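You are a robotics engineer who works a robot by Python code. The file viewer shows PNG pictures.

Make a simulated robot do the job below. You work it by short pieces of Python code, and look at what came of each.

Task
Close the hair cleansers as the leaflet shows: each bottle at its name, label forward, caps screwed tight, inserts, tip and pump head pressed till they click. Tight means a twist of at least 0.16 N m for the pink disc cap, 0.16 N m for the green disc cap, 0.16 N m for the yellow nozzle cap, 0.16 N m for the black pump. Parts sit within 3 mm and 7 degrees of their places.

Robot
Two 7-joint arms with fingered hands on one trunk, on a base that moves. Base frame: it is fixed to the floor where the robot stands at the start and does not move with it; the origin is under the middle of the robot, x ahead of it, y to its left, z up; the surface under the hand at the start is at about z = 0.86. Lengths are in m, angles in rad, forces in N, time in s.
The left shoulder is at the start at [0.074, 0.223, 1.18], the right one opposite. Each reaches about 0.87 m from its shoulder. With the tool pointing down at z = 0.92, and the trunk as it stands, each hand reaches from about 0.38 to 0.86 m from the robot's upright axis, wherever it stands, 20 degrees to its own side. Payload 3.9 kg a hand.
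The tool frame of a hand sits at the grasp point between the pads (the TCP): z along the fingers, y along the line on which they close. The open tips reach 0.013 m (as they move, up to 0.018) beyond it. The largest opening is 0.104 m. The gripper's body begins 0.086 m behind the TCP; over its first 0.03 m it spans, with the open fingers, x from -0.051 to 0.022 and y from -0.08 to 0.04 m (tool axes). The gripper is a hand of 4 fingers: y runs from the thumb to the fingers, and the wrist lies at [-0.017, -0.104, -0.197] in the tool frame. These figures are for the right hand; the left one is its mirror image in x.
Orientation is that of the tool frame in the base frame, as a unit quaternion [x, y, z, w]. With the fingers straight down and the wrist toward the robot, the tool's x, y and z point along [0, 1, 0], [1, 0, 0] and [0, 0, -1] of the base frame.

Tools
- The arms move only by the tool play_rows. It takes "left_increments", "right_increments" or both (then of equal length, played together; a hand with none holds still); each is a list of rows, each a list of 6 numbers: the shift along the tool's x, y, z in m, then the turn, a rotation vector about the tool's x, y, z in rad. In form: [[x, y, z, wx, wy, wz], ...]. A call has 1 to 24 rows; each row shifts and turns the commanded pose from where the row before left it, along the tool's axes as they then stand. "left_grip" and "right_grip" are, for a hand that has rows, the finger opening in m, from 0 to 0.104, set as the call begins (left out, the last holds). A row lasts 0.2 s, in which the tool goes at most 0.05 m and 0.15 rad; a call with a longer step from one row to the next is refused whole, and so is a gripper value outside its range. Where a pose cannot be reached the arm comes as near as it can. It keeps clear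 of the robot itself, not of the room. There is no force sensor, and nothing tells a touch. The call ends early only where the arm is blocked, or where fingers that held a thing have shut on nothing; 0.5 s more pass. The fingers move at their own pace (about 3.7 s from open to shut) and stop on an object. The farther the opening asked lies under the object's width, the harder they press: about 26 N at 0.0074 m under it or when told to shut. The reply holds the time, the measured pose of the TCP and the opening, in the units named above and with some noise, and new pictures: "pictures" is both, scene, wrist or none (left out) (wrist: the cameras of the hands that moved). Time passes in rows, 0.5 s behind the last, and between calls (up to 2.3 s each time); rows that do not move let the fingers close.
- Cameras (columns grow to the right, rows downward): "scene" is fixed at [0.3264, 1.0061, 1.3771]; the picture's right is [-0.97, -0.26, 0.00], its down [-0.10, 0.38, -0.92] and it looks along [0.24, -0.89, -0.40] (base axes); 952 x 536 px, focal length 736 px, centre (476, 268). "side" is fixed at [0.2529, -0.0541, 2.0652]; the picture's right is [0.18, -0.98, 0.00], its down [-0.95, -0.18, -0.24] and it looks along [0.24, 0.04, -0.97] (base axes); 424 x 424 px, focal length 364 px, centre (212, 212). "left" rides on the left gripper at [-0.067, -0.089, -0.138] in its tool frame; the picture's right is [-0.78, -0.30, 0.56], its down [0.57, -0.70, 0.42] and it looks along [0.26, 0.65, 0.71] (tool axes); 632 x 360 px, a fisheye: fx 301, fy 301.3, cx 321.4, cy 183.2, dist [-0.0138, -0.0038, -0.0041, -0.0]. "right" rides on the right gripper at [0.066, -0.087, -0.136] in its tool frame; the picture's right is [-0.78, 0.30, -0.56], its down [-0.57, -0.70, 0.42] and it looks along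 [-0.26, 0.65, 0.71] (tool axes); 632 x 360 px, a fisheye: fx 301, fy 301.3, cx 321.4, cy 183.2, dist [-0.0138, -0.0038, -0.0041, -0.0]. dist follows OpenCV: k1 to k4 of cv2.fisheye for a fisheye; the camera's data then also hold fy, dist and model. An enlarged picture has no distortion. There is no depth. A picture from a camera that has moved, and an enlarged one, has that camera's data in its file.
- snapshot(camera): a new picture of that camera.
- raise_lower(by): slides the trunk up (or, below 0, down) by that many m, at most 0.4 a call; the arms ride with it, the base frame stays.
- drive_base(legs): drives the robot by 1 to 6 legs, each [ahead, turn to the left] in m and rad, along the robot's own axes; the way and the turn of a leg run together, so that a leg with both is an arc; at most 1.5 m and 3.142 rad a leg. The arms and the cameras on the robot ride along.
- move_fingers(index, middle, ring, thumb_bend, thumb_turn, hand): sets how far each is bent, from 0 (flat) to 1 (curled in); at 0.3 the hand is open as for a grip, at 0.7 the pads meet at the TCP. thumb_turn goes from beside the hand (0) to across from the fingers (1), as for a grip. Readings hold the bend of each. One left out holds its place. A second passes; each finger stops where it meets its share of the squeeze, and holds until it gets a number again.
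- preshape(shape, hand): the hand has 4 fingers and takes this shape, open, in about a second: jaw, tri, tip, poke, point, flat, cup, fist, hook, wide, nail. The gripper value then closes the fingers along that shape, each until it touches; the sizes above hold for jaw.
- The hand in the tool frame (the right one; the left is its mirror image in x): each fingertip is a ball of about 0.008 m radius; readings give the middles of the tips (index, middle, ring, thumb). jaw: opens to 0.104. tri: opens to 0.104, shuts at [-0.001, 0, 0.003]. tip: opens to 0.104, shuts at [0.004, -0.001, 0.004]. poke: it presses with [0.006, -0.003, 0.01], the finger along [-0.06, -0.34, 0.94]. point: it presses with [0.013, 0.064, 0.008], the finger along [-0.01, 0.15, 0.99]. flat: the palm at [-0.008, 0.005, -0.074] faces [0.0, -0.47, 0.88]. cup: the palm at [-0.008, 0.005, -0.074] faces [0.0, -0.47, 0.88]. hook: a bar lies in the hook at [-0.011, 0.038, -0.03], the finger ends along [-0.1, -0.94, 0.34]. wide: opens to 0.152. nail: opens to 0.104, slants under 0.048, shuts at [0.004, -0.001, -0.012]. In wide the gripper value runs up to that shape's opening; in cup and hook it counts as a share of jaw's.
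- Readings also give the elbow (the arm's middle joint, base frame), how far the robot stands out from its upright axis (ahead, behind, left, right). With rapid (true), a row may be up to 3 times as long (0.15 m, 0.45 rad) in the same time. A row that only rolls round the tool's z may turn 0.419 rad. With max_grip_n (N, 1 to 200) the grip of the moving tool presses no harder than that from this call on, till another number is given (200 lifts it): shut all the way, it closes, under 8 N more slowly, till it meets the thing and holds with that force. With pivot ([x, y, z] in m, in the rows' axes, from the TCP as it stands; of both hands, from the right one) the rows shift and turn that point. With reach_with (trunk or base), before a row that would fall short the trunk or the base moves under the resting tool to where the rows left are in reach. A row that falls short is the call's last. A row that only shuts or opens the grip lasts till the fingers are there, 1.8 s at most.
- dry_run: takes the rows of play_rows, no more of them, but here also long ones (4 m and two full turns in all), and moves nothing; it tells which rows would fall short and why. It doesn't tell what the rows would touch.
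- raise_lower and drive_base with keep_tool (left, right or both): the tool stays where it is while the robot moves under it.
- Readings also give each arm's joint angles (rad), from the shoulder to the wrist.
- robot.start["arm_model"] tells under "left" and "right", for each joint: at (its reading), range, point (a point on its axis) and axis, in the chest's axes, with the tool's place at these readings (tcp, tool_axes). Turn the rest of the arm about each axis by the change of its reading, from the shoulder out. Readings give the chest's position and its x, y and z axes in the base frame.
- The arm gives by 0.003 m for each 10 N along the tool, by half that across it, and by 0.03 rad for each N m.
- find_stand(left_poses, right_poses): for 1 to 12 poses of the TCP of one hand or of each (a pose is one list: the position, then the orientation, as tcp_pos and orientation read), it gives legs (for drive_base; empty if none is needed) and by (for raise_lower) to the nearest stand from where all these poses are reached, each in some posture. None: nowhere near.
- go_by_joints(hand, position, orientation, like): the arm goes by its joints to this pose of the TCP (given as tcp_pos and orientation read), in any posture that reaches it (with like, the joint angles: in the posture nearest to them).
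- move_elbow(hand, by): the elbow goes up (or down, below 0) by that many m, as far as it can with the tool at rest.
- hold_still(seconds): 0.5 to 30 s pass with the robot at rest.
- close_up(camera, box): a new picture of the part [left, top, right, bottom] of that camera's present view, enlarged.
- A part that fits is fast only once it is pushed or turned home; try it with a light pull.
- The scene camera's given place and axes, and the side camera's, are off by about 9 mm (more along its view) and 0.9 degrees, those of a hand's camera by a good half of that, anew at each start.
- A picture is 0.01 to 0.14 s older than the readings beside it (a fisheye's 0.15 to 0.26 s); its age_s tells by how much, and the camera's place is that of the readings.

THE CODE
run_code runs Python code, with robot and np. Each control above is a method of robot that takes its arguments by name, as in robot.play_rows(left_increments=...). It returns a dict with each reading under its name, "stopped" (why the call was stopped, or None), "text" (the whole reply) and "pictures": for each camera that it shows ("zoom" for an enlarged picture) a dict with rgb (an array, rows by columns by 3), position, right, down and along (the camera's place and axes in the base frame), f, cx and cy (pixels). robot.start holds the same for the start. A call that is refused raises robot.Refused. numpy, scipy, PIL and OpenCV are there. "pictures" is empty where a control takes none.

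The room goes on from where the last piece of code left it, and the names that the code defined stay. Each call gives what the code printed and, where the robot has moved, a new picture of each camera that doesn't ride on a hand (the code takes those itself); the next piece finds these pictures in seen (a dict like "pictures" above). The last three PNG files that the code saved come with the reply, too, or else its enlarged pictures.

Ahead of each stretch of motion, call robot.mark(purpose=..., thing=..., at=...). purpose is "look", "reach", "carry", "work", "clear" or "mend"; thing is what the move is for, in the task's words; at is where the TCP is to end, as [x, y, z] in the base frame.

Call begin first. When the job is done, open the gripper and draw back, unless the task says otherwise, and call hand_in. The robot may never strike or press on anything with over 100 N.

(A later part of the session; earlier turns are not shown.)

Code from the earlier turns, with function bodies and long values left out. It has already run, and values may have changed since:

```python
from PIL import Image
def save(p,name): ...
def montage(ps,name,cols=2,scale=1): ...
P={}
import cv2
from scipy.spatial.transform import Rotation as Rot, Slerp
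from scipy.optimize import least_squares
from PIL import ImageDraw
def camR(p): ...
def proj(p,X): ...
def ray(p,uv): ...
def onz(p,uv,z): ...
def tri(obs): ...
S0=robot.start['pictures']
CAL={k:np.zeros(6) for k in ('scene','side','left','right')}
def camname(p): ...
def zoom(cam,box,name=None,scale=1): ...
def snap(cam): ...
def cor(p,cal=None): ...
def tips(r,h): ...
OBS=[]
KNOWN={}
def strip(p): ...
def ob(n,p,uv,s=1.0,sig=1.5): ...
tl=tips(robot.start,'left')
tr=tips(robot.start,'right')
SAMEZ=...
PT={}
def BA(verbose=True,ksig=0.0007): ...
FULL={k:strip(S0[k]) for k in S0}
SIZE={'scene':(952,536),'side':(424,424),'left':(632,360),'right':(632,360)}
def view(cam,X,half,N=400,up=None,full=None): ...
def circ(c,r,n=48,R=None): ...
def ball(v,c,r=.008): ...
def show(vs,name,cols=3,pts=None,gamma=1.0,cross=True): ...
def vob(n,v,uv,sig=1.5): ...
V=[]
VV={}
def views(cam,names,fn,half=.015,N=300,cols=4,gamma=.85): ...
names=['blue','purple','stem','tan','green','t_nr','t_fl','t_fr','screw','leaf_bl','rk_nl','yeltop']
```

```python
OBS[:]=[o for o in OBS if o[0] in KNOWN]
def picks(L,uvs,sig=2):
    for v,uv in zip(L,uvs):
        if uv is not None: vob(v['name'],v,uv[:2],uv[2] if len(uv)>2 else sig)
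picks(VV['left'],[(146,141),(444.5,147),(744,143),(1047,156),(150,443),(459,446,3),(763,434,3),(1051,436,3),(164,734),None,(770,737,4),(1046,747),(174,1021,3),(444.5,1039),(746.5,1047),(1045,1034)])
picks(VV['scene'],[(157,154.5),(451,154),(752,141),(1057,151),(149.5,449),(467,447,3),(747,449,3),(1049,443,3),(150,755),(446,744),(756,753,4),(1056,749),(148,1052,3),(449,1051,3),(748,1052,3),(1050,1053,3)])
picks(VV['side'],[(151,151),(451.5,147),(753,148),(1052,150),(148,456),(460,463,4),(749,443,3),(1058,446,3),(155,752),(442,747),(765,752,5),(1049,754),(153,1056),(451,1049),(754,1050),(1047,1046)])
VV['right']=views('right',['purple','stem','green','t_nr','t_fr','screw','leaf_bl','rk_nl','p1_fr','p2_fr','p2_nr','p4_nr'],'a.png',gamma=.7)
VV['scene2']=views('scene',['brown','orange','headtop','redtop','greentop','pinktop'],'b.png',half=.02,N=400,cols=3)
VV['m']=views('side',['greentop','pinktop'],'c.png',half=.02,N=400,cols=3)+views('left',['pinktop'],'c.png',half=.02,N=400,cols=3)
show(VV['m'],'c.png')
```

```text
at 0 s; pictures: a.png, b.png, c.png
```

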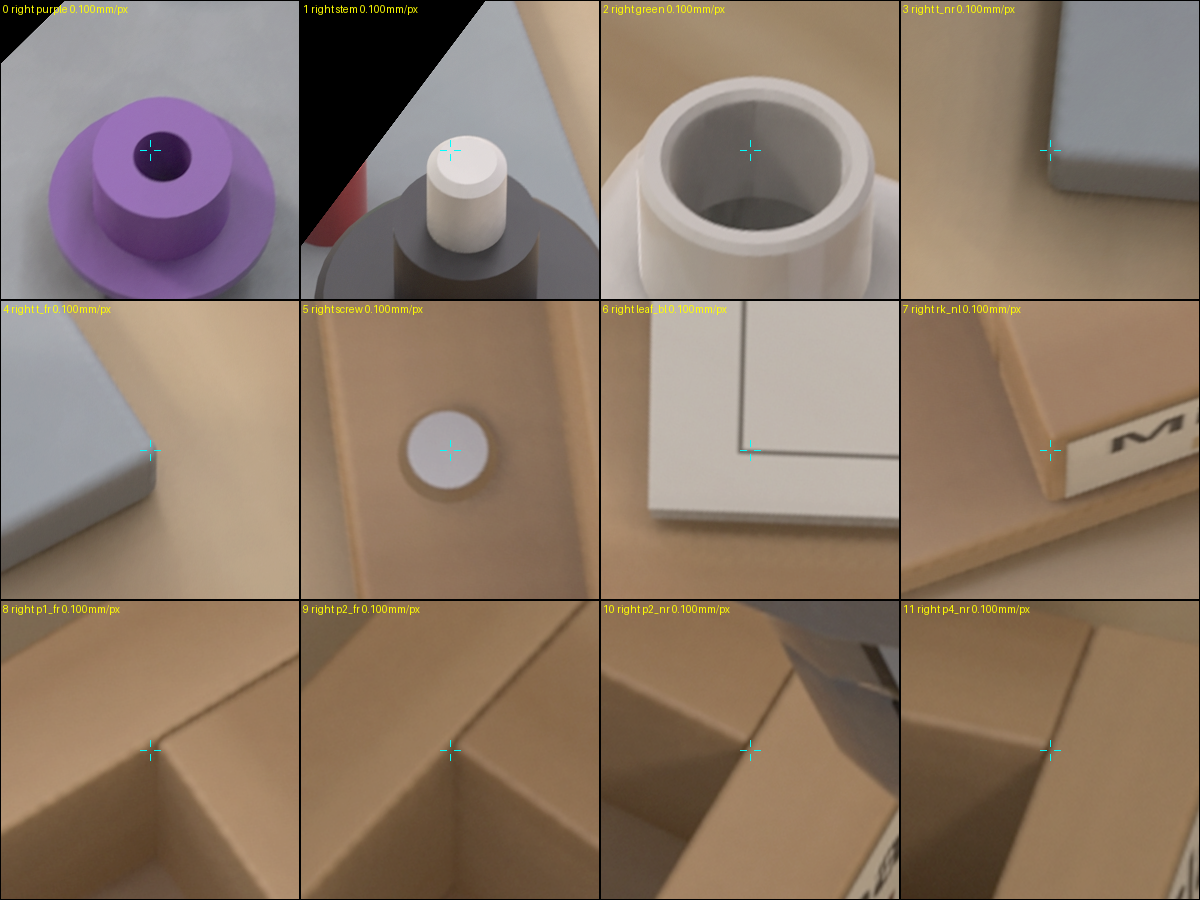

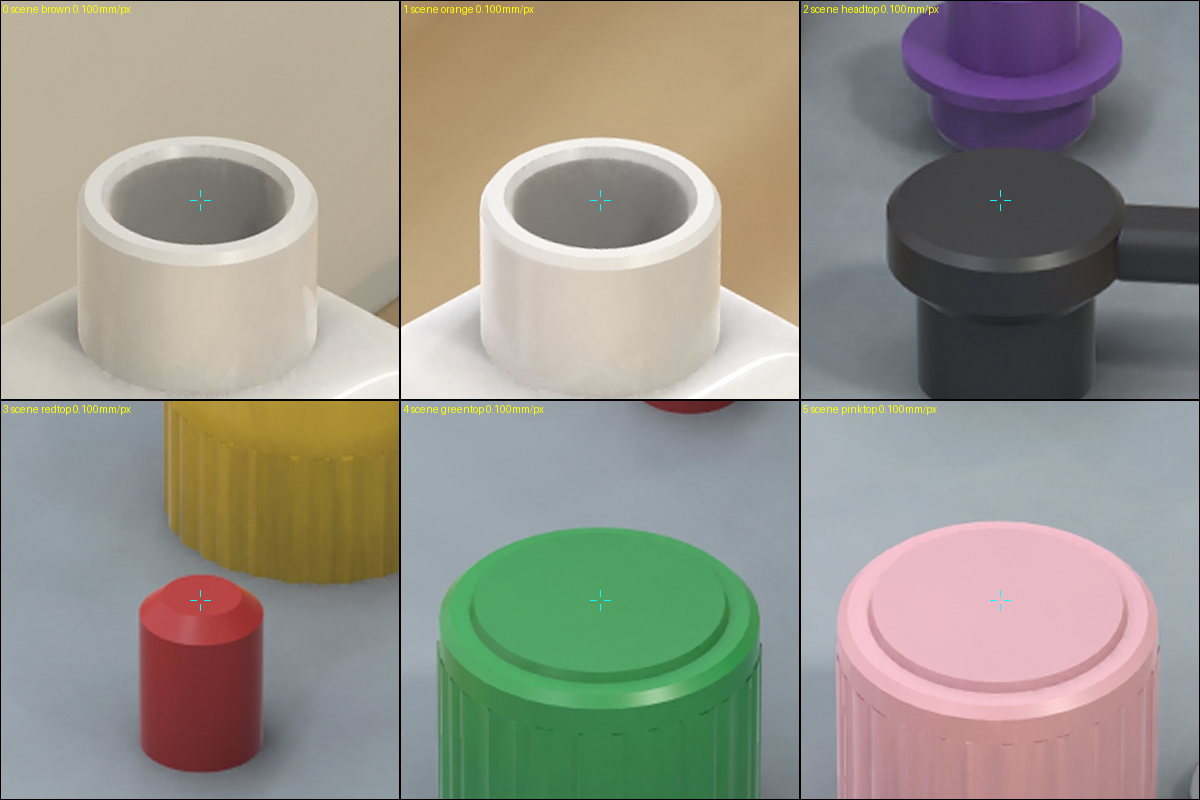

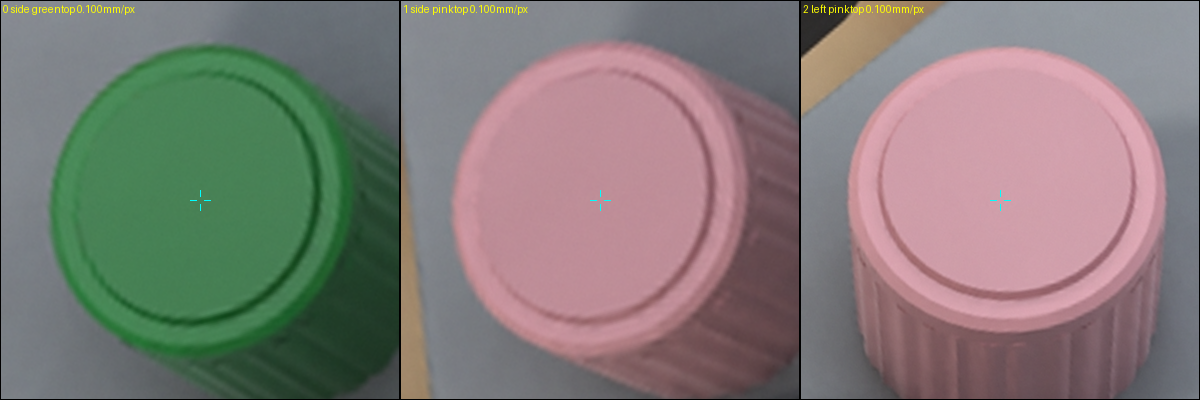

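```python
picks(VV['right'],[(162.5,157),(467,161),(756,160),(1049,156,3),(158,451,3),(447.5,449.5),(740,452),(1056,448,4),(158,744,3),(455,744,3),(748,745,3),(1048,749,3)])
picks(VV['scene2'],[(198,194.5),(601,196.5),(1007,204),(202,595),(600,601),(998,602)])
picks(VV['m'],[(194,195),(592,194),(1006,180)])
BA()
```

```text
scene [ 0.0076 -0.0026 -0.02    0.001   0.0031 -0.009 ] [0.0013 0.0009 0.0019 0.0009 0.0014 0.0013]
side [ 0.0038  0.0014  0.0115  0.0048  0.0029 -0.0033] [0.0028 0.0024 0.0018 0.002  0.0022 0.0015]
left [ 0.0014 -0.0011  0.0146 -0.0061 -0.0133 -0.0081] [0.0006 0.0006 0.0007 0.0019 0.0017 0.0013]
right [ 0.0018 -0.0009 -0.0154  0.0077 -0.0005 -0.01  ] [0.0007 0.0007 0.0009 0.0024 0.0026 0.0015]
L0 [0.5287 0.3339 1.1252] sd [0.6 0.5 0.6] [('le', 0.1)] [ 0.0003 -0.0002  0.0002]
L1 [0.5293 0.3566 1.1244] sd [0.6 0.6 0.6] [('le', 0.1)] [0.0001 0.0009 0.0005]
L2 [0.5293 0.3805 1.1278] sd [0.5 0.7 0.5] [('sc', 0.1)] [-0.0002  0.0001 -0.0005]
L3 [0.4104 0.3452 1.1263] sd [0.5 0.5 0.5] [('le', 0.2), ('sc', 0.1)] [ 0.0006 -0.0004 -0.0005]
R0 [ 0.6585 -0.1545  1.1554] sd [0.6 0.5 0.5] [('ri', 0.1), ('sc', 0.2)] [-0.0007  0.     -0.0001]
R1 [ 0.659  -0.1774  1.1547] sd [0.6 0.5 0.6] [('ri', 0.1)] [ 0.0001 -0.0004  0.0004]
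R3 [ 0.5404 -0.1656  1.1572] sd [0.6 0.5 0.7] [('ri', 0.1)] [-0.0001  0.0002 -0.0001]
blue [0.4714 0.3043 0.8904] sd [0.6 0.6 0.8] [('le', 0.0), ('sc', 0.0), ('si', 0.0)] 
brown [0.7679 0.5561 0.9935] sd [1.  1.  0.6] [('si', 0.1), ('sc', 0.1)] 
green [0.6967 0.104  0.9934] sd [0.6 0.6 0.6] [('le', 0.1), ('sc', 0.1), ('si', 0.3), ('ri', 0.3)] 
greentop [0.5209 0.3265 0.902 ] sd [0.6 0.6 0.7] [('le', 0.1), ('sc', 0.1), ('si', 0.1)] 
headtop [0.4868 0.1926 0.8917] sd [0.6 0.6 0.8] [('le', 0.1), ('si', 0.1), ('sc', 0.1)] 
leaf_bl [ 0.7294 -0.0596  0.9828] sd [0.7 0.7 0.7] [('sc', 0.0), ('si', 0.1), ('ri', 0.1)] 
orange [0.6731 0.5056 0.9935] sd [0.8 0.9 0.6] [('si', 0.2), ('sc', 0.1)] 
p1_fr [ 0.6551 -0.1736  0.9051] sd [0.8 0.9 0.9] [('le', 0.5), ('sc', 0.2), ('ri', 0.1)] 
p2_fr [ 0.6645 -0.2528  0.9051] sd [0.9 1.2 0.9] [('sc', 0.1), ('ri', 0.0)] 
p2_nr [ 0.6177 -0.2582  0.9051] sd [0.9 1.2 0.9] [('sc', 0.1), ('ri', 0.1)] 
p4_nr [ 0.6363 -0.4162  0.9051] sd [1.  1.8 0.9] [('sc', 0.1), ('ri', 0.1)] 
pinktop [0.4913 0.4219 0.902 ] sd [0.7 0.7 0.7] [('sc', 0.1), ('si', 0.0), ('le', 0.1)] 
purple [0.4966 0.143  0.8904] sd [0.6 0.6 0.8] [('le', 0.0), ('sc', 0.0), ('si', 0.0), ('ri', 0.0)] 
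redtop [0.5367 0.2396 0.8889] sd [0.6 0.5 0.8] [('le', 0.1), ('si', 0.1), ('sc', 0.0)] 
rk_nl [ 0.5841 -0.1165  0.9051] sd [0.7 0.8 0.9] [('le', 0.4), ('sc', 0.2), ('si', 0.4), ('ri', 0.1)] 
screw [ 0.6227 -0.099   0.8758] sd [0.7 0.8 0.9] [('le', 0.2), ('sc', 0.1), ('si', 0.0), ('ri', 0.0)] 
stem [0.5398 0.1283 1.0217] sd [0.5 0.6 0.6] [('le', 0.2), ('sc', 0.2), ('si', 0.1), ('ri', 0.1)] 
t_fl [0.5504 0.4612 0.8711] sd [0.7 0.8 0.8] [('le', 0.1), ('sc', 0.0), ('si', 0.1)] 
t_fr [0.5923 0.1047 0.8711] sd [0.6 0.6 0.8] [('le', 0.2), ('sc', 0.1), ('si', 0.2), ('ri', 0.3)] 
t_nr [0.4637 0.0894 0.8711] sd [0.6 0.6 0.8] [('le', 0.3), ('sc', 0.1), ('si', 0.4), ('ri', 0.2)] 
tan [0.3957 0.1525 0.9935] sd [0.5 0.7 0.6] [('le', 0.1), ('sc', 0.0), ('si', 0.1)] 
yeltop [0.5376 0.192  0.919 ] sd [0.5 0.5 0.7] [('le', 0.0), ('sc', 0.1), ('si', 0.1)] 
cost 20.344524498385777 77
at 0 s; pictures: none, as the robot has not moved
```

```python
ZT=0.865;ZTRAY=0.8711
def Rz(a): return Rot.from_euler('z',a).as_matrix()
def rsq(c,z,yaw,w=.0225,rc=.008,n=8,m=6):
    L=[]
    for k in range(4):
        t=np.linspace(0,np.pi/2,n);Q=np.c_[w-rc+rc*np.cos(t),w-rc+rc*np.sin(t),0*t]
        s=np.linspace(-(w-rc),w-rc,m+2)[1:-1];Q=np.r_[Q,np.c_[w+0*s,s,0*s]]
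        L.append(Q@Rz(yaw+k*np.pi/2).T)
    return np.concatenate(L)+[c[0],c[1],z]
d2r=np.pi/180
LAB={'tan':47*d2r,'green':108*d2r,'orange':72*d2r,'brown':-3*d2r}
Vs=[]
for cam in('scene','side'):
    L=[]
    for n in LAB:
        c=PT[n];v=view(cam,[c[0],c[1],.93],.075 if cam=='scene' else .06,600);v['name']=n
        v['pts']=[rsq(c,ZT+.002,LAB[n]),rsq(c,.960,LAB[n]),circ(c,.012)];L.append(v)
    Vs.append(L)
show(Vs[0],'a.png',2,cross=False);show(Vs[1],'b.png',2,cross=False,gamma=.8)
```

```text
at 0 s; pictures: a.png, b.png
```

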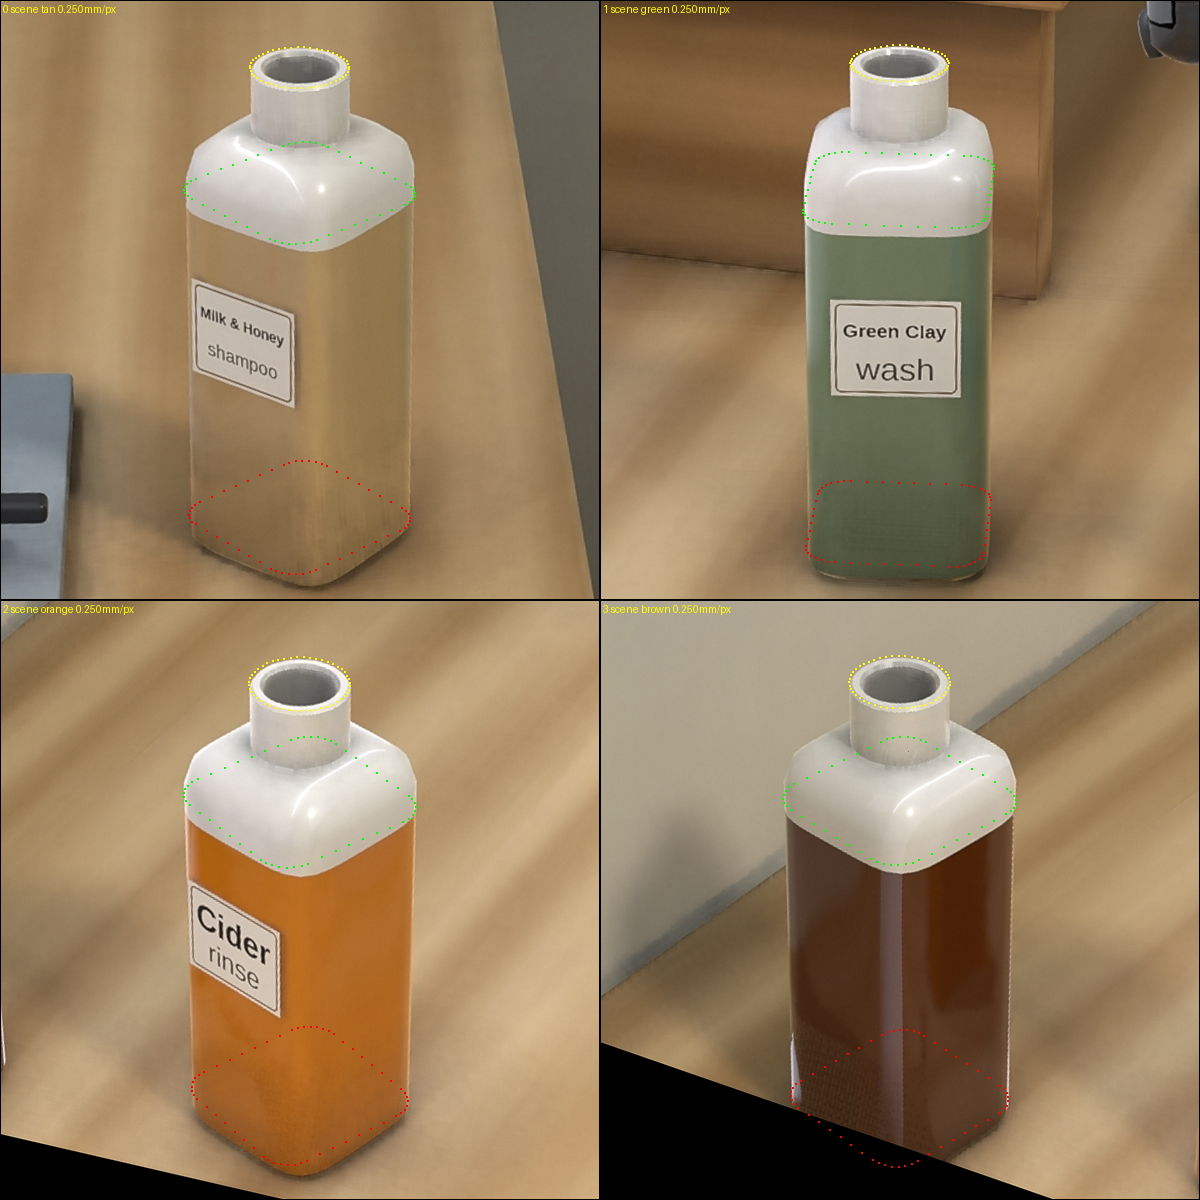

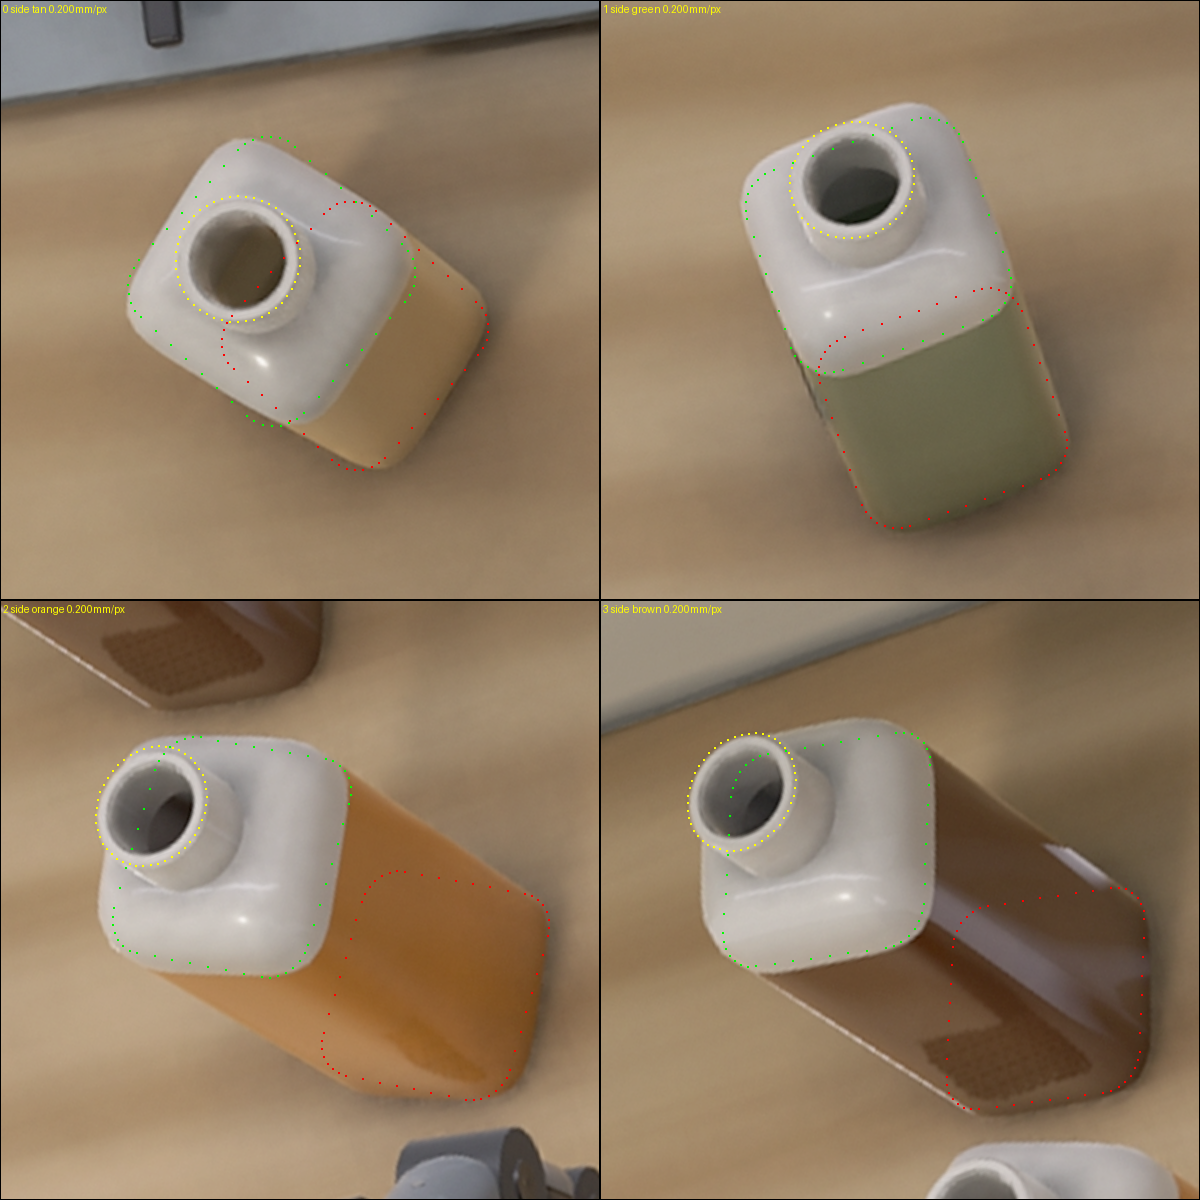

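```python
from scipy.ndimage import map_coordinates, gaussian_filter
def lineobs(v,c):
    im=v['rgb'].astype(float);uv=proj(v,rsq(c,.958,0.3));x0,x1=uv[:,0].min(),uv[:,0].max();ym=uv[:,1].mean()
    out=[]
    for x in range(212,390,3):
        col=gaussian_filter(im[:,x-1:x+2].mean(1),(1,0));g=-(np.gradient(col[:,2]));a,b=int(ym+5),int(ym+80)
        y=a+np.argmax(g[a:b]);out.append((x+.5,y+.5))
    return np.array(out)
def sdf(Q,c,yaw,w,rc):
    q=np.abs(((Q-c)@Rz(yaw))[:,:2])-(w-rc)
    return np.linalg.norm(np.maximum(q,0),axis=1)+np.minimum(q.max(1),0)-rc
LO={v['name']:lineobs(v,PT[v['name']]) for v in Vs[0]}
lc={'tan':[(191,278),(295,311),(295,408),(193,372)],'green':[(230,299),(361,302),(361,397),(231,394)],'orange':[(188,280),(280,332),(280,418),(190,364)]}
def res(x):
    r=[]
    for i,v in enumerate(Vs[0]):
        n=v['name'];Q=np.array([onz(v,u,x[4]) for u in LO[n]]);r.append(sdf(Q,PT[n],x[i],x[5],x[6])*1000)
        if n in lc:
            C=np.array([[x[5]+.0003,-x[7],x[8]],[x[5]+.0003,x[7],x[8]],[x[5]+.0003,x[7],x[9]],[x[5]+.0003,-x[7],x[9]]])@Rz(x[i]).T+[*PT[n][:2],0]
            r.append((proj(v,C)-lc[n]).ravel()*.25*2)
    return np.concatenate(r)
s=least_squares(res,[56*d2r,110*d2r,76*d2r,-3*d2r,.958,.0225,.008,.016,.94,.915],loss='soft_l1',f_scale=.2,x_scale=[1]*4+[.01]*6)
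print(s.x[:4]/d2r,s.x[4:],np.median(abs(s.fun)))
for i,v in enumerate(Vs[0]): LAB[v['name']]=s.x[i]
e=PT['p2_nr']-PT['p4_nr'];PITCH=np.linalg.norm(e)/2;EY=e/np.linalg.norm(e);EY[2]=0;EX=np.cross(EY,[0,0,1]);RYAW=np.arctan2(EX[1],EX[0])
PW=(PT['p2_fr']-PT['p2_nr'])@EX;print(PITCH,RYAW/d2r,PW)
c2=(PT['p2_fr']+PT['p2_nr'])/2+EY*PW/2
POCK=[c2+EY*PITCH*(1-i) for i in range(4)];print(np.array(POCK))
pp=[np.concatenate([rsq(c,c[2],RYAW,PW/2,.0001,1,10) for c in POCK]),np.concatenate([rsq(c,.873,RYAW,PW/2,.0001,1,10) for c in POCK])]
L=[view('right',POCK[0],.04,600),view('right',POCK[1],.04,600),view('right',POCK[3],.04,600),view('scene',(POCK[1]+POCK[2])/2,.065,600)]
show(L,'a.png',2,pp,.7)
```

```text
[ 58.5168 110.0312  80.7917   0.17  ] [0.9576 0.0231 0.0109 0.0159 0.9407 0.9147] 0.18351851249648418
0.07956151514451955 6.725872886927893 0.04710537592778212
[[ 0.629  -0.1531  0.9051]
 [ 0.6383 -0.2321  0.9051]
 [ 0.6476 -0.3111  0.9051]
 [ 0.657  -0.3901  0.9051]]
at 0 s; pictures: a.png
```

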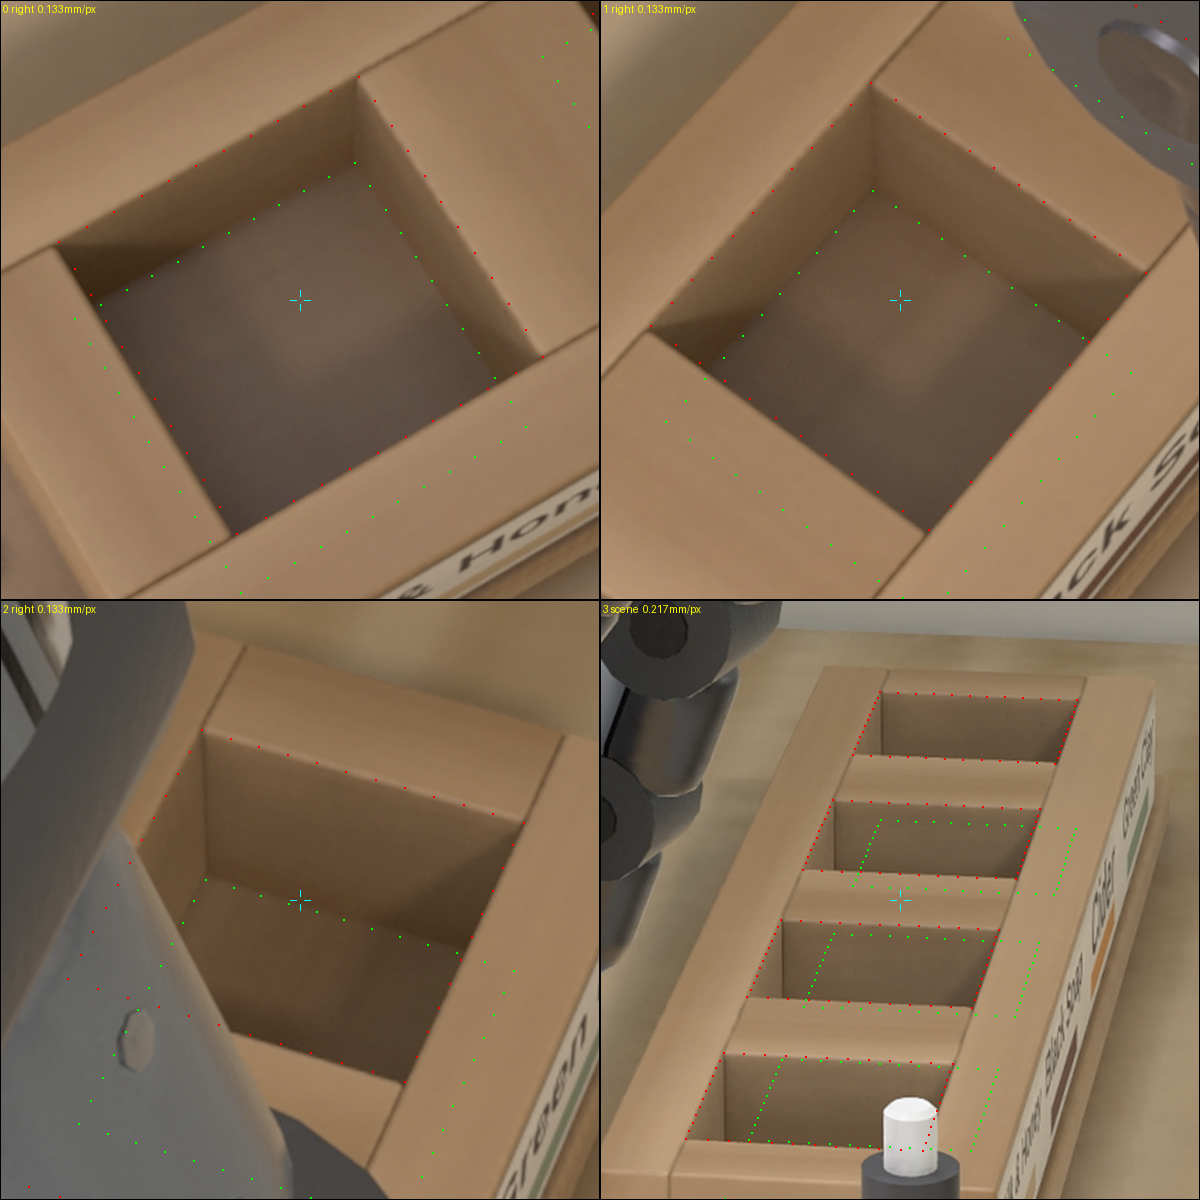

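```python
P['side_a']=zoom('side',[212,0,424,212]);P['side_b']=zoom('side',[212,212,424,424]);P['side_c']=zoom('side',[0,0,212,212]);P['side_d']=zoom('side',[0,212,212,424])
montage([P['side_c'],P['side_a'],P['side_d'],P['side_b']],'a.png',2,1.5)
P['r_w']=zoom('right',[400,0,632,300],'b.png',1.5)
P['l_w']=zoom('left',[0,0,300,200],'c.png',1.5)
```

```text
at 0 s; pictures: a.png, b.png, c.png
```

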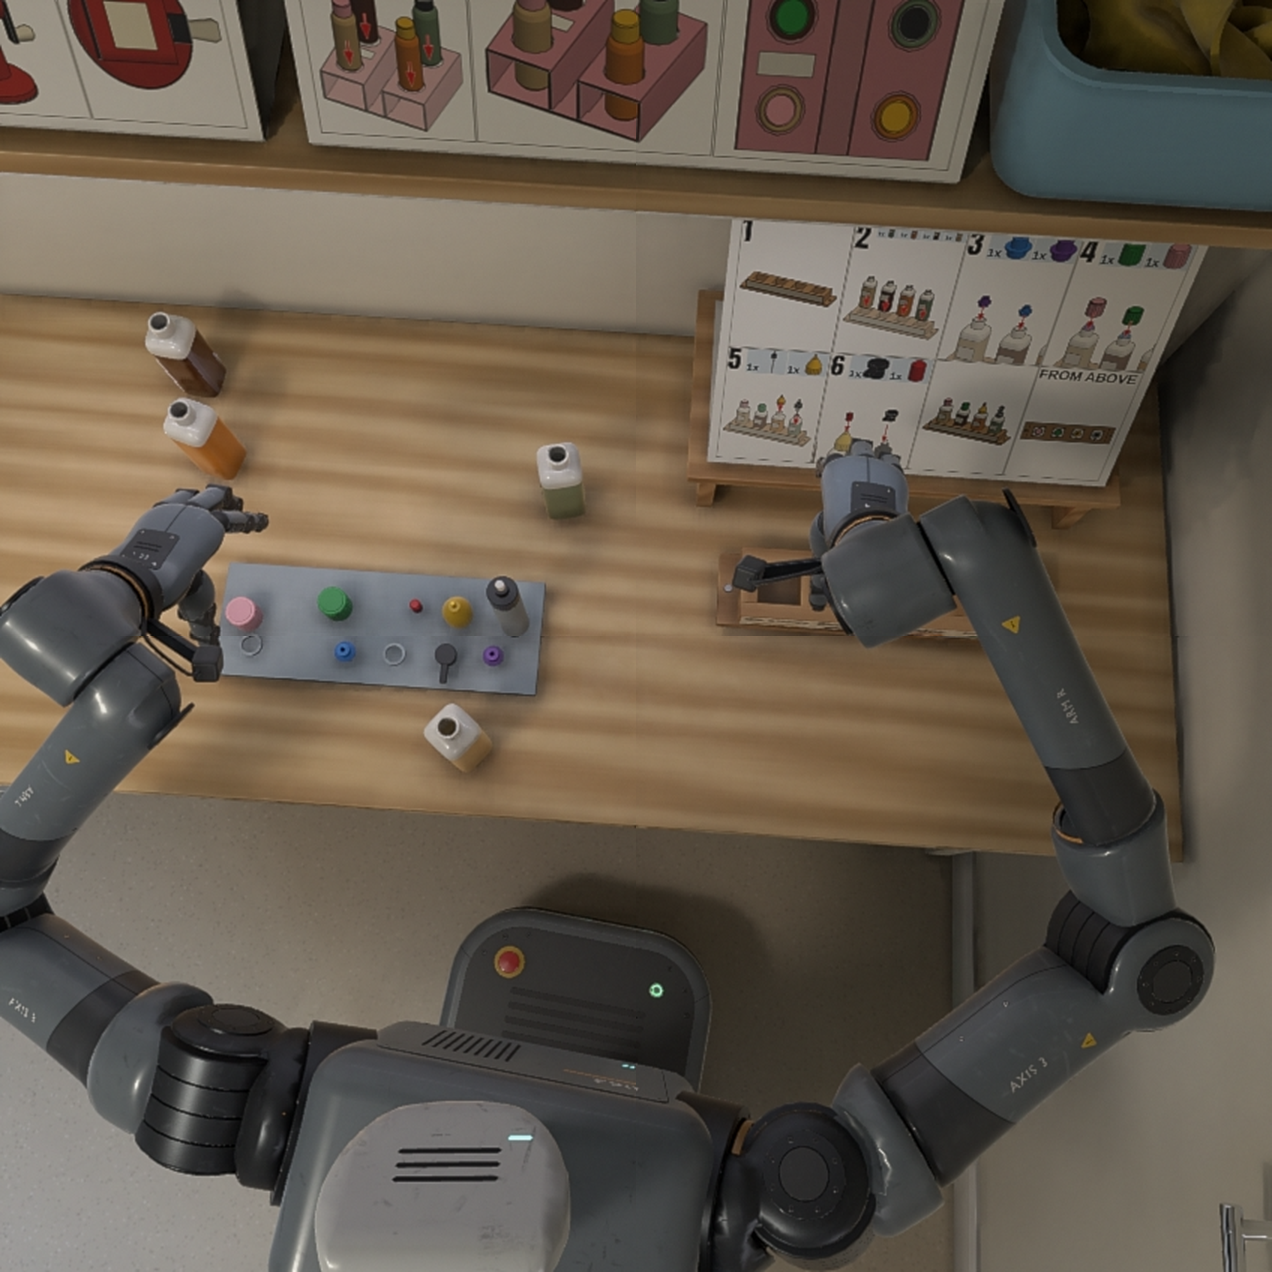

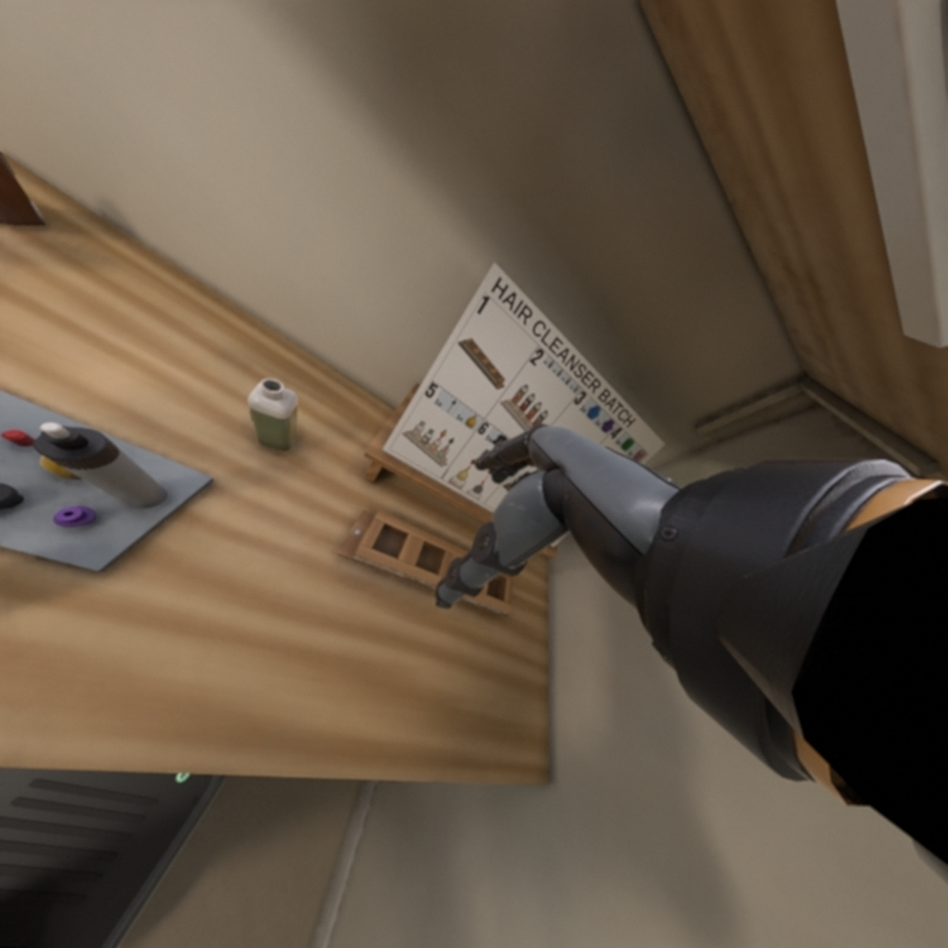

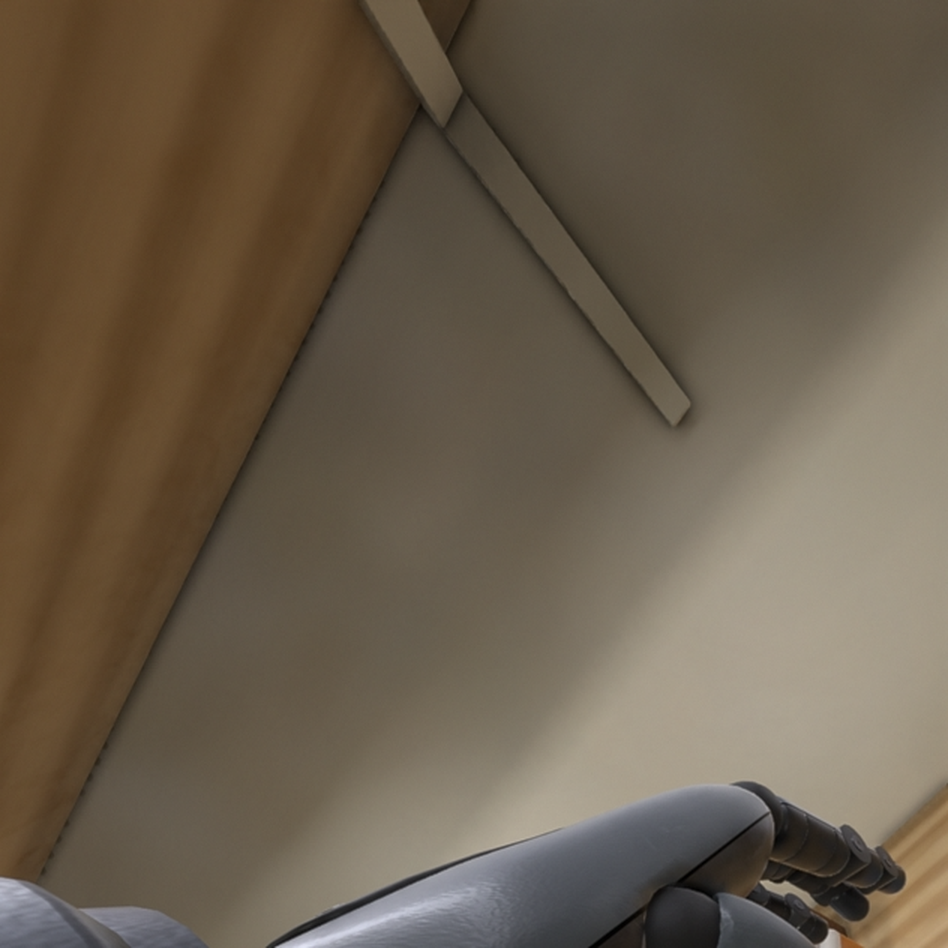

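```python
sd=cor(FULL['side']);sc=cor(FULL['scene'])
def rk(X): X=np.array(X); return np.array([X@EX,X@EY,X[2]])
for n,uv,z in [('front edge L',(120,793),ZT),('front R corner',(1182,861),ZT),('back edge',(300,311),ZT),('back R',(1160,375),ZT),('base front',(530,908),.2),('base front',(640,928),.2),('base R',(711,1010),.2),('base L',(445,1010),.2),('wall floor',(953,1000),0),('stand FL',(688,477),.97),('stand FR',(1120,503),.97),('floor under edge',(600,826),0)]:
    X=onz(sd,np.array(uv)/3,z);print(n,X,rk(X))
wallx=rk(onz(sd,np.array((300,311))/3,ZT))[0]
def onplane(p,uv,n,d):
    r=ray(p,uv);return p['position']+r*(d-p['position']@n)/(r@n)
X=onplane(cor(P['l_w']),np.array((420,105))/1.5,EX,wallx);print('shelf underside',X)
print('shelf front',rk(onz(sd,np.array((636,211))/3,X[2])))
print('bracket',onplane(cor(P['l_w']),np.array((680,420))/1.5,EX,wallx))
print('leaflet top',rk(tri([(cor(P['r_w']),np.array((495,263))/1.5),(cor(P['sc_leaf']),np.array((519,110))/1.5)])[0]),rk(PT['leaf_bl']),[rk(c) for c in POCK])
AM=robot.start['arm_model']
def fk(h,q,full=False):
    m=AM[h];R=np.eye(3);t=np.zeros(3);pts=[];axs=[]
    for i in range(7):
        a=np.array(m['axis'][i]);a/=np.linalg.norm(a);p=np.array(m['point'][i]);pts.append(R@p+t);axs.append(R@a)
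        th=q[i]-m['at'][i];K=np.array([[0,-a[2],a[1]],[a[2],0,-a[0]],[-a[1],a[0],0]]);Ri=np.eye(3)+np.sin(th)*K+(1-np.cos(th))*K@K
        t=t+R@(p-Ri@p);R=R@Ri
    X=R@np.array(m['tcp'])+t;RT=R@np.array(m['tool_axes']).T
    return (X,RT,np.array(pts),np.array(axs)) if full else (X,RT)
RD=np.array([[0,1,0],[1,0,0],[0,0,-1.]])
def Rt(psi): return Rz(psi*d2r)@RD
def ik(h,X,R,q0,base=(0,0,0,1.1807),it=60,ctr=0.0):
    B=Rz(base[2]);X=B.T@(np.array(X)-[base[0],base[1],base[3]]);R=B.T@R
    rg=np.array(AM[h]['range']);lo=rg[:,0]+.05;hi=rg[:,1]-.05;q=np.array(q0,float);mid=rg.mean(1);hw=(rg[:,1]-rg[:,0])/2
    for k in range(it):
        x,r,p,a=fk(h,q,True);e=np.r_[X-x,.3*Rot.from_matrix(R@r.T).as_rotvec()]
        if np.linalg.norm(e)<2e-4 and k>3: break
        J=np.r_[np.cross(a,x-p).T,.3*a.T]
        w=np.ones(7)
        for _ in range(3):
            Jw=J*w;Ji=Jw.T@np.linalg.inv(Jw@Jw.T+1e-4*np.eye(6));dq=Ji@e
            if k<3: dq+=w*((np.eye(7)-Ji@Jw)@(-.1*((q-mid)/hw)**7*w))
            bad=((q+dq>hi)|(q+dq<lo))&(w>0)
            if not bad.any(): break
            w[bad]=0
        dq*=min(1,.3/max(abs(dq).max(),1e-9));q=np.clip(q+dq,lo,hi)
    return q,np.linalg.norm(e)
Q0={h:np.array(robot.start[h+'_joint angles']) for h in AM}
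def ikpath(h,X0,p0,X1,p1,q,base,n=12):
    worst=0
    for s in np.linspace(0,1,n)[1:]:
        q,e=ik(h,np.array(X0)*(1-s)+np.array(X1)*s,Rt(p0*(1-s)+p1*s),q,base);worst=max(worst,e)
    return q,e
def yawrange(h,X,base):
    x0=Rz(base[2])@(np.array(robot.start[h+'_tcp_pos'])-[0,0,1.1807])+[base[0],base[1],base[3]]
    sh=Rz(base[2])@[.074,.223 if h=='left' else -.223,0]+[base[0],base[1],0];pn=np.arctan2(X[1]-sh[1],X[0]-sh[0])/d2r
    q,e=ikpath(h,x0,base[2]/d2r,X,pn,Q0[h],base)
    if e>1e-3: return None
    out=[]
    for sg in(-1,1):
        qq=q;p=pn
        while abs(p-pn)<200:
            q2,e=ik(h,X,Rt(p+sg*5),qq,base,25)
            if e>1e-3 or abs(q2-qq).max()>.6: break
            qq=q2;p+=sg*5
        out.append(round(p))
    return out
TG={'tan':[*PT['tan'][:2],.955],'brown':[*PT['brown'][:2],.955],'orange':[*PT['orange'][:2],.955],'green':[*PT['green'][:2],.955],'pink':[*PT['pinktop'][:2],.89],'pump':[*PT['stem'][:2],1.0]}
for i in range(4): TG['P%d'%i]=[*POCK[i][:2],.99]
for bx in (0,.08,.14):
    for h in AM: print(bx,h,{k:yawrange(h,X,(bx,0,0,1.1807)) for k,X in TG.items()})
```

```text
front edge L [0.2772 0.5091 0.865 ] [0.3349 0.4731 0.865 ]
front R corner [ 0.4152 -0.6252  0.865 ] [ 0.3391 -0.6695  0.865 ]
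back edge [0.876  0.4675 0.865 ] [0.9248 0.3616 0.865 ]
back R [ 0.9834 -0.5639  0.865 ] [ 0.9106 -0.6752  0.865 ]
base front [0.2319 0.1086 0.2   ] [0.2431 0.0806 0.2   ]
base front [ 0.2338 -0.0751  0.2   ] [ 0.2234 -0.1019  0.2   ]
base R [ 0.1293 -0.2107  0.2   ] [ 0.1037 -0.2244  0.2   ]
base L [0.0511 0.2101 0.2   ] [0.0754 0.2026 0.2   ]
wall floor [ 0.2115 -0.65    0.    ] [ 0.1339 -0.6703  0.    ]
stand FL [ 0.7068 -0.0337  0.97  ] [ 0.698  -0.1163  0.97  ]
stand FR [ 0.762  -0.4875  0.97  ] [ 0.6996 -0.5734  0.97  ]
floor under edge [0.3977 0.0293 0.    ] [ 0.3984 -0.0175  0.    ]
shelf underside [0.8956 0.3017 1.4177]
shelf front [ 0.6984 -0.0593  1.4177]
bracket [0.8966 0.2935 1.2803]
leaflet top [ 0.863  -0.1374  1.2361] [ 0.7174 -0.1446  0.9828] [array([ 0.6068, -0.2257,  0.9051]), array([ 0.6068, -0.3053,  0.9051]), array([ 0.6068, -0.3848,  0.9051]), array([ 0.6068, -0.4644,  0.9051])]
0 left {'tan': None, 'brown': None, 'orange': [-45, 115], 'green': [-101, 94], 'pink': [-175, 125], 'pump': [-211, 134], 'P0': [-104, 51], 'P1': [-79, 16], 'P2': None, 'P3': None}
0 right {'tan': [-151, 74], 'brown': None, 'orange': None, 'green': [-32, 28], 'pink': None, 'pump': [-93, 52], 'P0': [-138, 22], 'P1': [-141, 14], 'P2': [-139, 6], 'P3': [-131, -6]}
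0.08 left {'tan': None, 'brown': [-22, 98], 'orange': [-81, 159], 'green': [-162, 138], 'pink': [-169, 136], 'pump': [-214, -9], 'P0': [-143, 87], 'P1': [-113, 42], 'P2': [-82, 3], 'P3': None}
0.08 right {'tan': [-143, 82], 'brown': None, 'orange': None, 'green': [-69, 41], 'pink': None, 'pump': [-158, 62], 'P0': [-192, 28], 'P1': [-201, 19], 'P2': [-210, 10], 'P3': [-188, 2]}
0.14 left {'tan': None, 'brown': [-44, 126], 'orange': [-163, 172], 'green': [-214, 131], 'pink': None, 'pump': None, 'P0': [-187, 108], 'P1': [-142, 58], 'P2': [-111, 19], 'P3': [-59, -39]}
0.14 right {'tan': [-136, 94], 'brown': None, 'orange': None, 'green': [-96, 49], 'pink': None, 'pump': [-153, 72], 'P0': [-190, 35], 'P1': [-201, 24], 'P2': [-216, 14], 'P3': [-221, -1]}
at 0 s; pictures: none, as the robot has not moved
```

```python
def pose(X,psi): return (np.array(X,float),Rt(psi))
def rel(a,b): return [*(a[1].T@(b[0]-a[0])),*Rot.from_matrix(a[1].T@b[1]).as_rotvec()]
CMD={h:(np.array(robot.start[h+'_tcp_pos']),RD.copy()) for h in AM};PSI={h:0. for h in AM}
def dry(h,wps,base=(0,0,0,0)):
    a=CMD[h];rows=[]
    for X,psi in wps:
        X=Rz(-base[2])@(np.array(X)-[base[0],base[1],base[3]]);b=pose(X,psi-base[2]/d2r);rows.append([float(t) for t in rel(a,b)]);a=b
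    return robot.dry_run(**{h+'_increments':rows})
def at(n,z): 
    c=POCK[n] if isinstance(n,int) else PT[n]
    return np.array([c[0],c[1],z])
R0=RYAW/d2r
r=dry('right',[(at('tan',1.06),-121.5),(at('tan',.955),-121.5),(at('tan',1.02),-121.5),(at(0,1.02),R0),(at(0,.96),R0)]);print(r)
for bx in(.1,.14):
    B=(bx,0,0,0)
    print(bx,'green',dry('right',[(at('green',1.06),-70),(at('green',.955),-70),(at('green',1.02),-70),(at(3,1.02),R0),(at(3,.96),R0)],B)['text'])
    print(bx,'brown',dry('left',[(at('brown',1.06),90),(at('brown',.955),90),(at('brown',1.1),90),([.6,.15,1.1],0),(at(1,1.02),R0-90),(at(1,.96),R0-90)],B)['text'])
    print(bx,'orange',dry('left',[(at('orange',1.06),-99),(at('orange',.955),-99),(at('orange',1.1),-99),([.6,.15,1.1],-40),(at(2,1.02),R0),(at(2,.96),R0)],B)['text'])
```

```text
{'stopped': None, 'text': "right hand would fall short: row 1 (row 1: the arm would meet the robot's body; short by 0.014 m and 0.07 rad; another posture of the arm reaches the last pose; with reach_with the robot looks for a place from which the rows are in reach)\nright fingertips at the last pose, as now bent (base frame): [[0.685, -0.135, 0.957], [0.689, -0.158, 0.956], [0.691, -0.182, 0.96], [0.568, -0.161, 0.959]]", 'right hand would fall short': "row 1 (row 1: the arm would meet the robot's body; short by 0.014 m and 0.07 rad; another posture of the arm reaches the last pose; with reach_with the robot looks for a place from which the rows are in reach)", 'right fingertips at the last pose, as now bent (base frame)': [[0.685, -0.135, 0.957], [0.689, -0.158, 0.956], [0.691, -0.182, 0.96], [0.568, -0.161, 0.959]], 'pictures': {}}
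0.1 green right hand would fall short: row 4, 5 (row 4: joint 7 at its end (1 is at the shoulder); short by 0.013 m and 0.035 rad; another posture of the arm reaches the last pose; with reach_with the robot looks for a place from which the rows are in reach)
right fingertips at the last pose, as now bent (base frame): [[0.613, -0.372, 0.956], [0.617, -0.395, 0.955], [0.619, -0.419, 0.959], [0.496, -0.398, 0.959]]
0.1 brown left hand would fall short: row 5, 6 (row 5: the arm would meet the other arm; short by 0.027 m and 0.105 rad; the last pose is in reach with the trunk moved by 0.05 m; with reach_with the robot looks for a place from which the rows are in reach)
left fingertips at the last pose, as now bent (base frame): [[0.534, -0.292, 0.957], [0.556, -0.29, 0.956], [0.58, -0.287, 0.96], [0.532, -0.172, 0.959]]
0.1 orange left hand would fall short: row 1, 2, 3, 5, 6 (row 1: joint 6 at its end (1 is at the shoulder); short by 0.005 m and 0.035 rad; no clear posture reaches the last pose from here; it does with the tool turned by [-0.157, -0.209, 0.0] rad about the base axes; with reach_with the robot looks for a place from which the rows are in reach)
left fingertips at the last pose, as now bent (base frame): [[0.608, -0.316, 0.957], [0.606, -0.293, 0.956], [0.603, -0.269, 0.96], [0.488, -0.318, 0.959]]
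0.14 green right hand would fall short: row 4, 5 (row 4: joint 7 at its end (1 is at the shoulder); short by 0.012 m and 0.035 rad; another posture of the arm reaches the last pose; with reach_with the robot looks for a place from which the rows are in reach)
right fingertips at the last pose, as now bent (base frame): [[0.573, -0.372, 0.957], [0.577, -0.395, 0.955], [0.579, -0.419, 0.959], [0.456, -0.398, 0.959]]
0.14 brown left hand would fall short: row 6 (row 6: the arm would meet the other arm; short by 0.057 m and 0.0 rad; the last pose is in reach with the trunk moved by 0.05 m; with reach_with the robot looks for a place from which the rows are in reach)
left fingertips at the last pose, as now bent (base frame): [[0.494, -0.292, 0.957], [0.516, -0.29, 0.956], [0.54, -0.287, 0.96], [0.492, -0.172, 0.959]]
0.14 orange left hand would fall short: row 5, 6 (row 5: the arm would meet the robot's body; short by 0.021 m and 0.035 rad; no clear posture reaches the last pose from here; it does with the tool turned by [-0.157, -0.209, 0.0] rad about the base axes; with reach_with the robot looks for a place from which the rows are in reach)
left fingertips at the last pose, as now bent (base frame): [[0.568, -0.316, 0.957], [0.566, -0.293, 0.956], [0.563, -0.269, 0.96], [0.448, -0.318, 0.959]]
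at 0 s; pictures: scene, side
```

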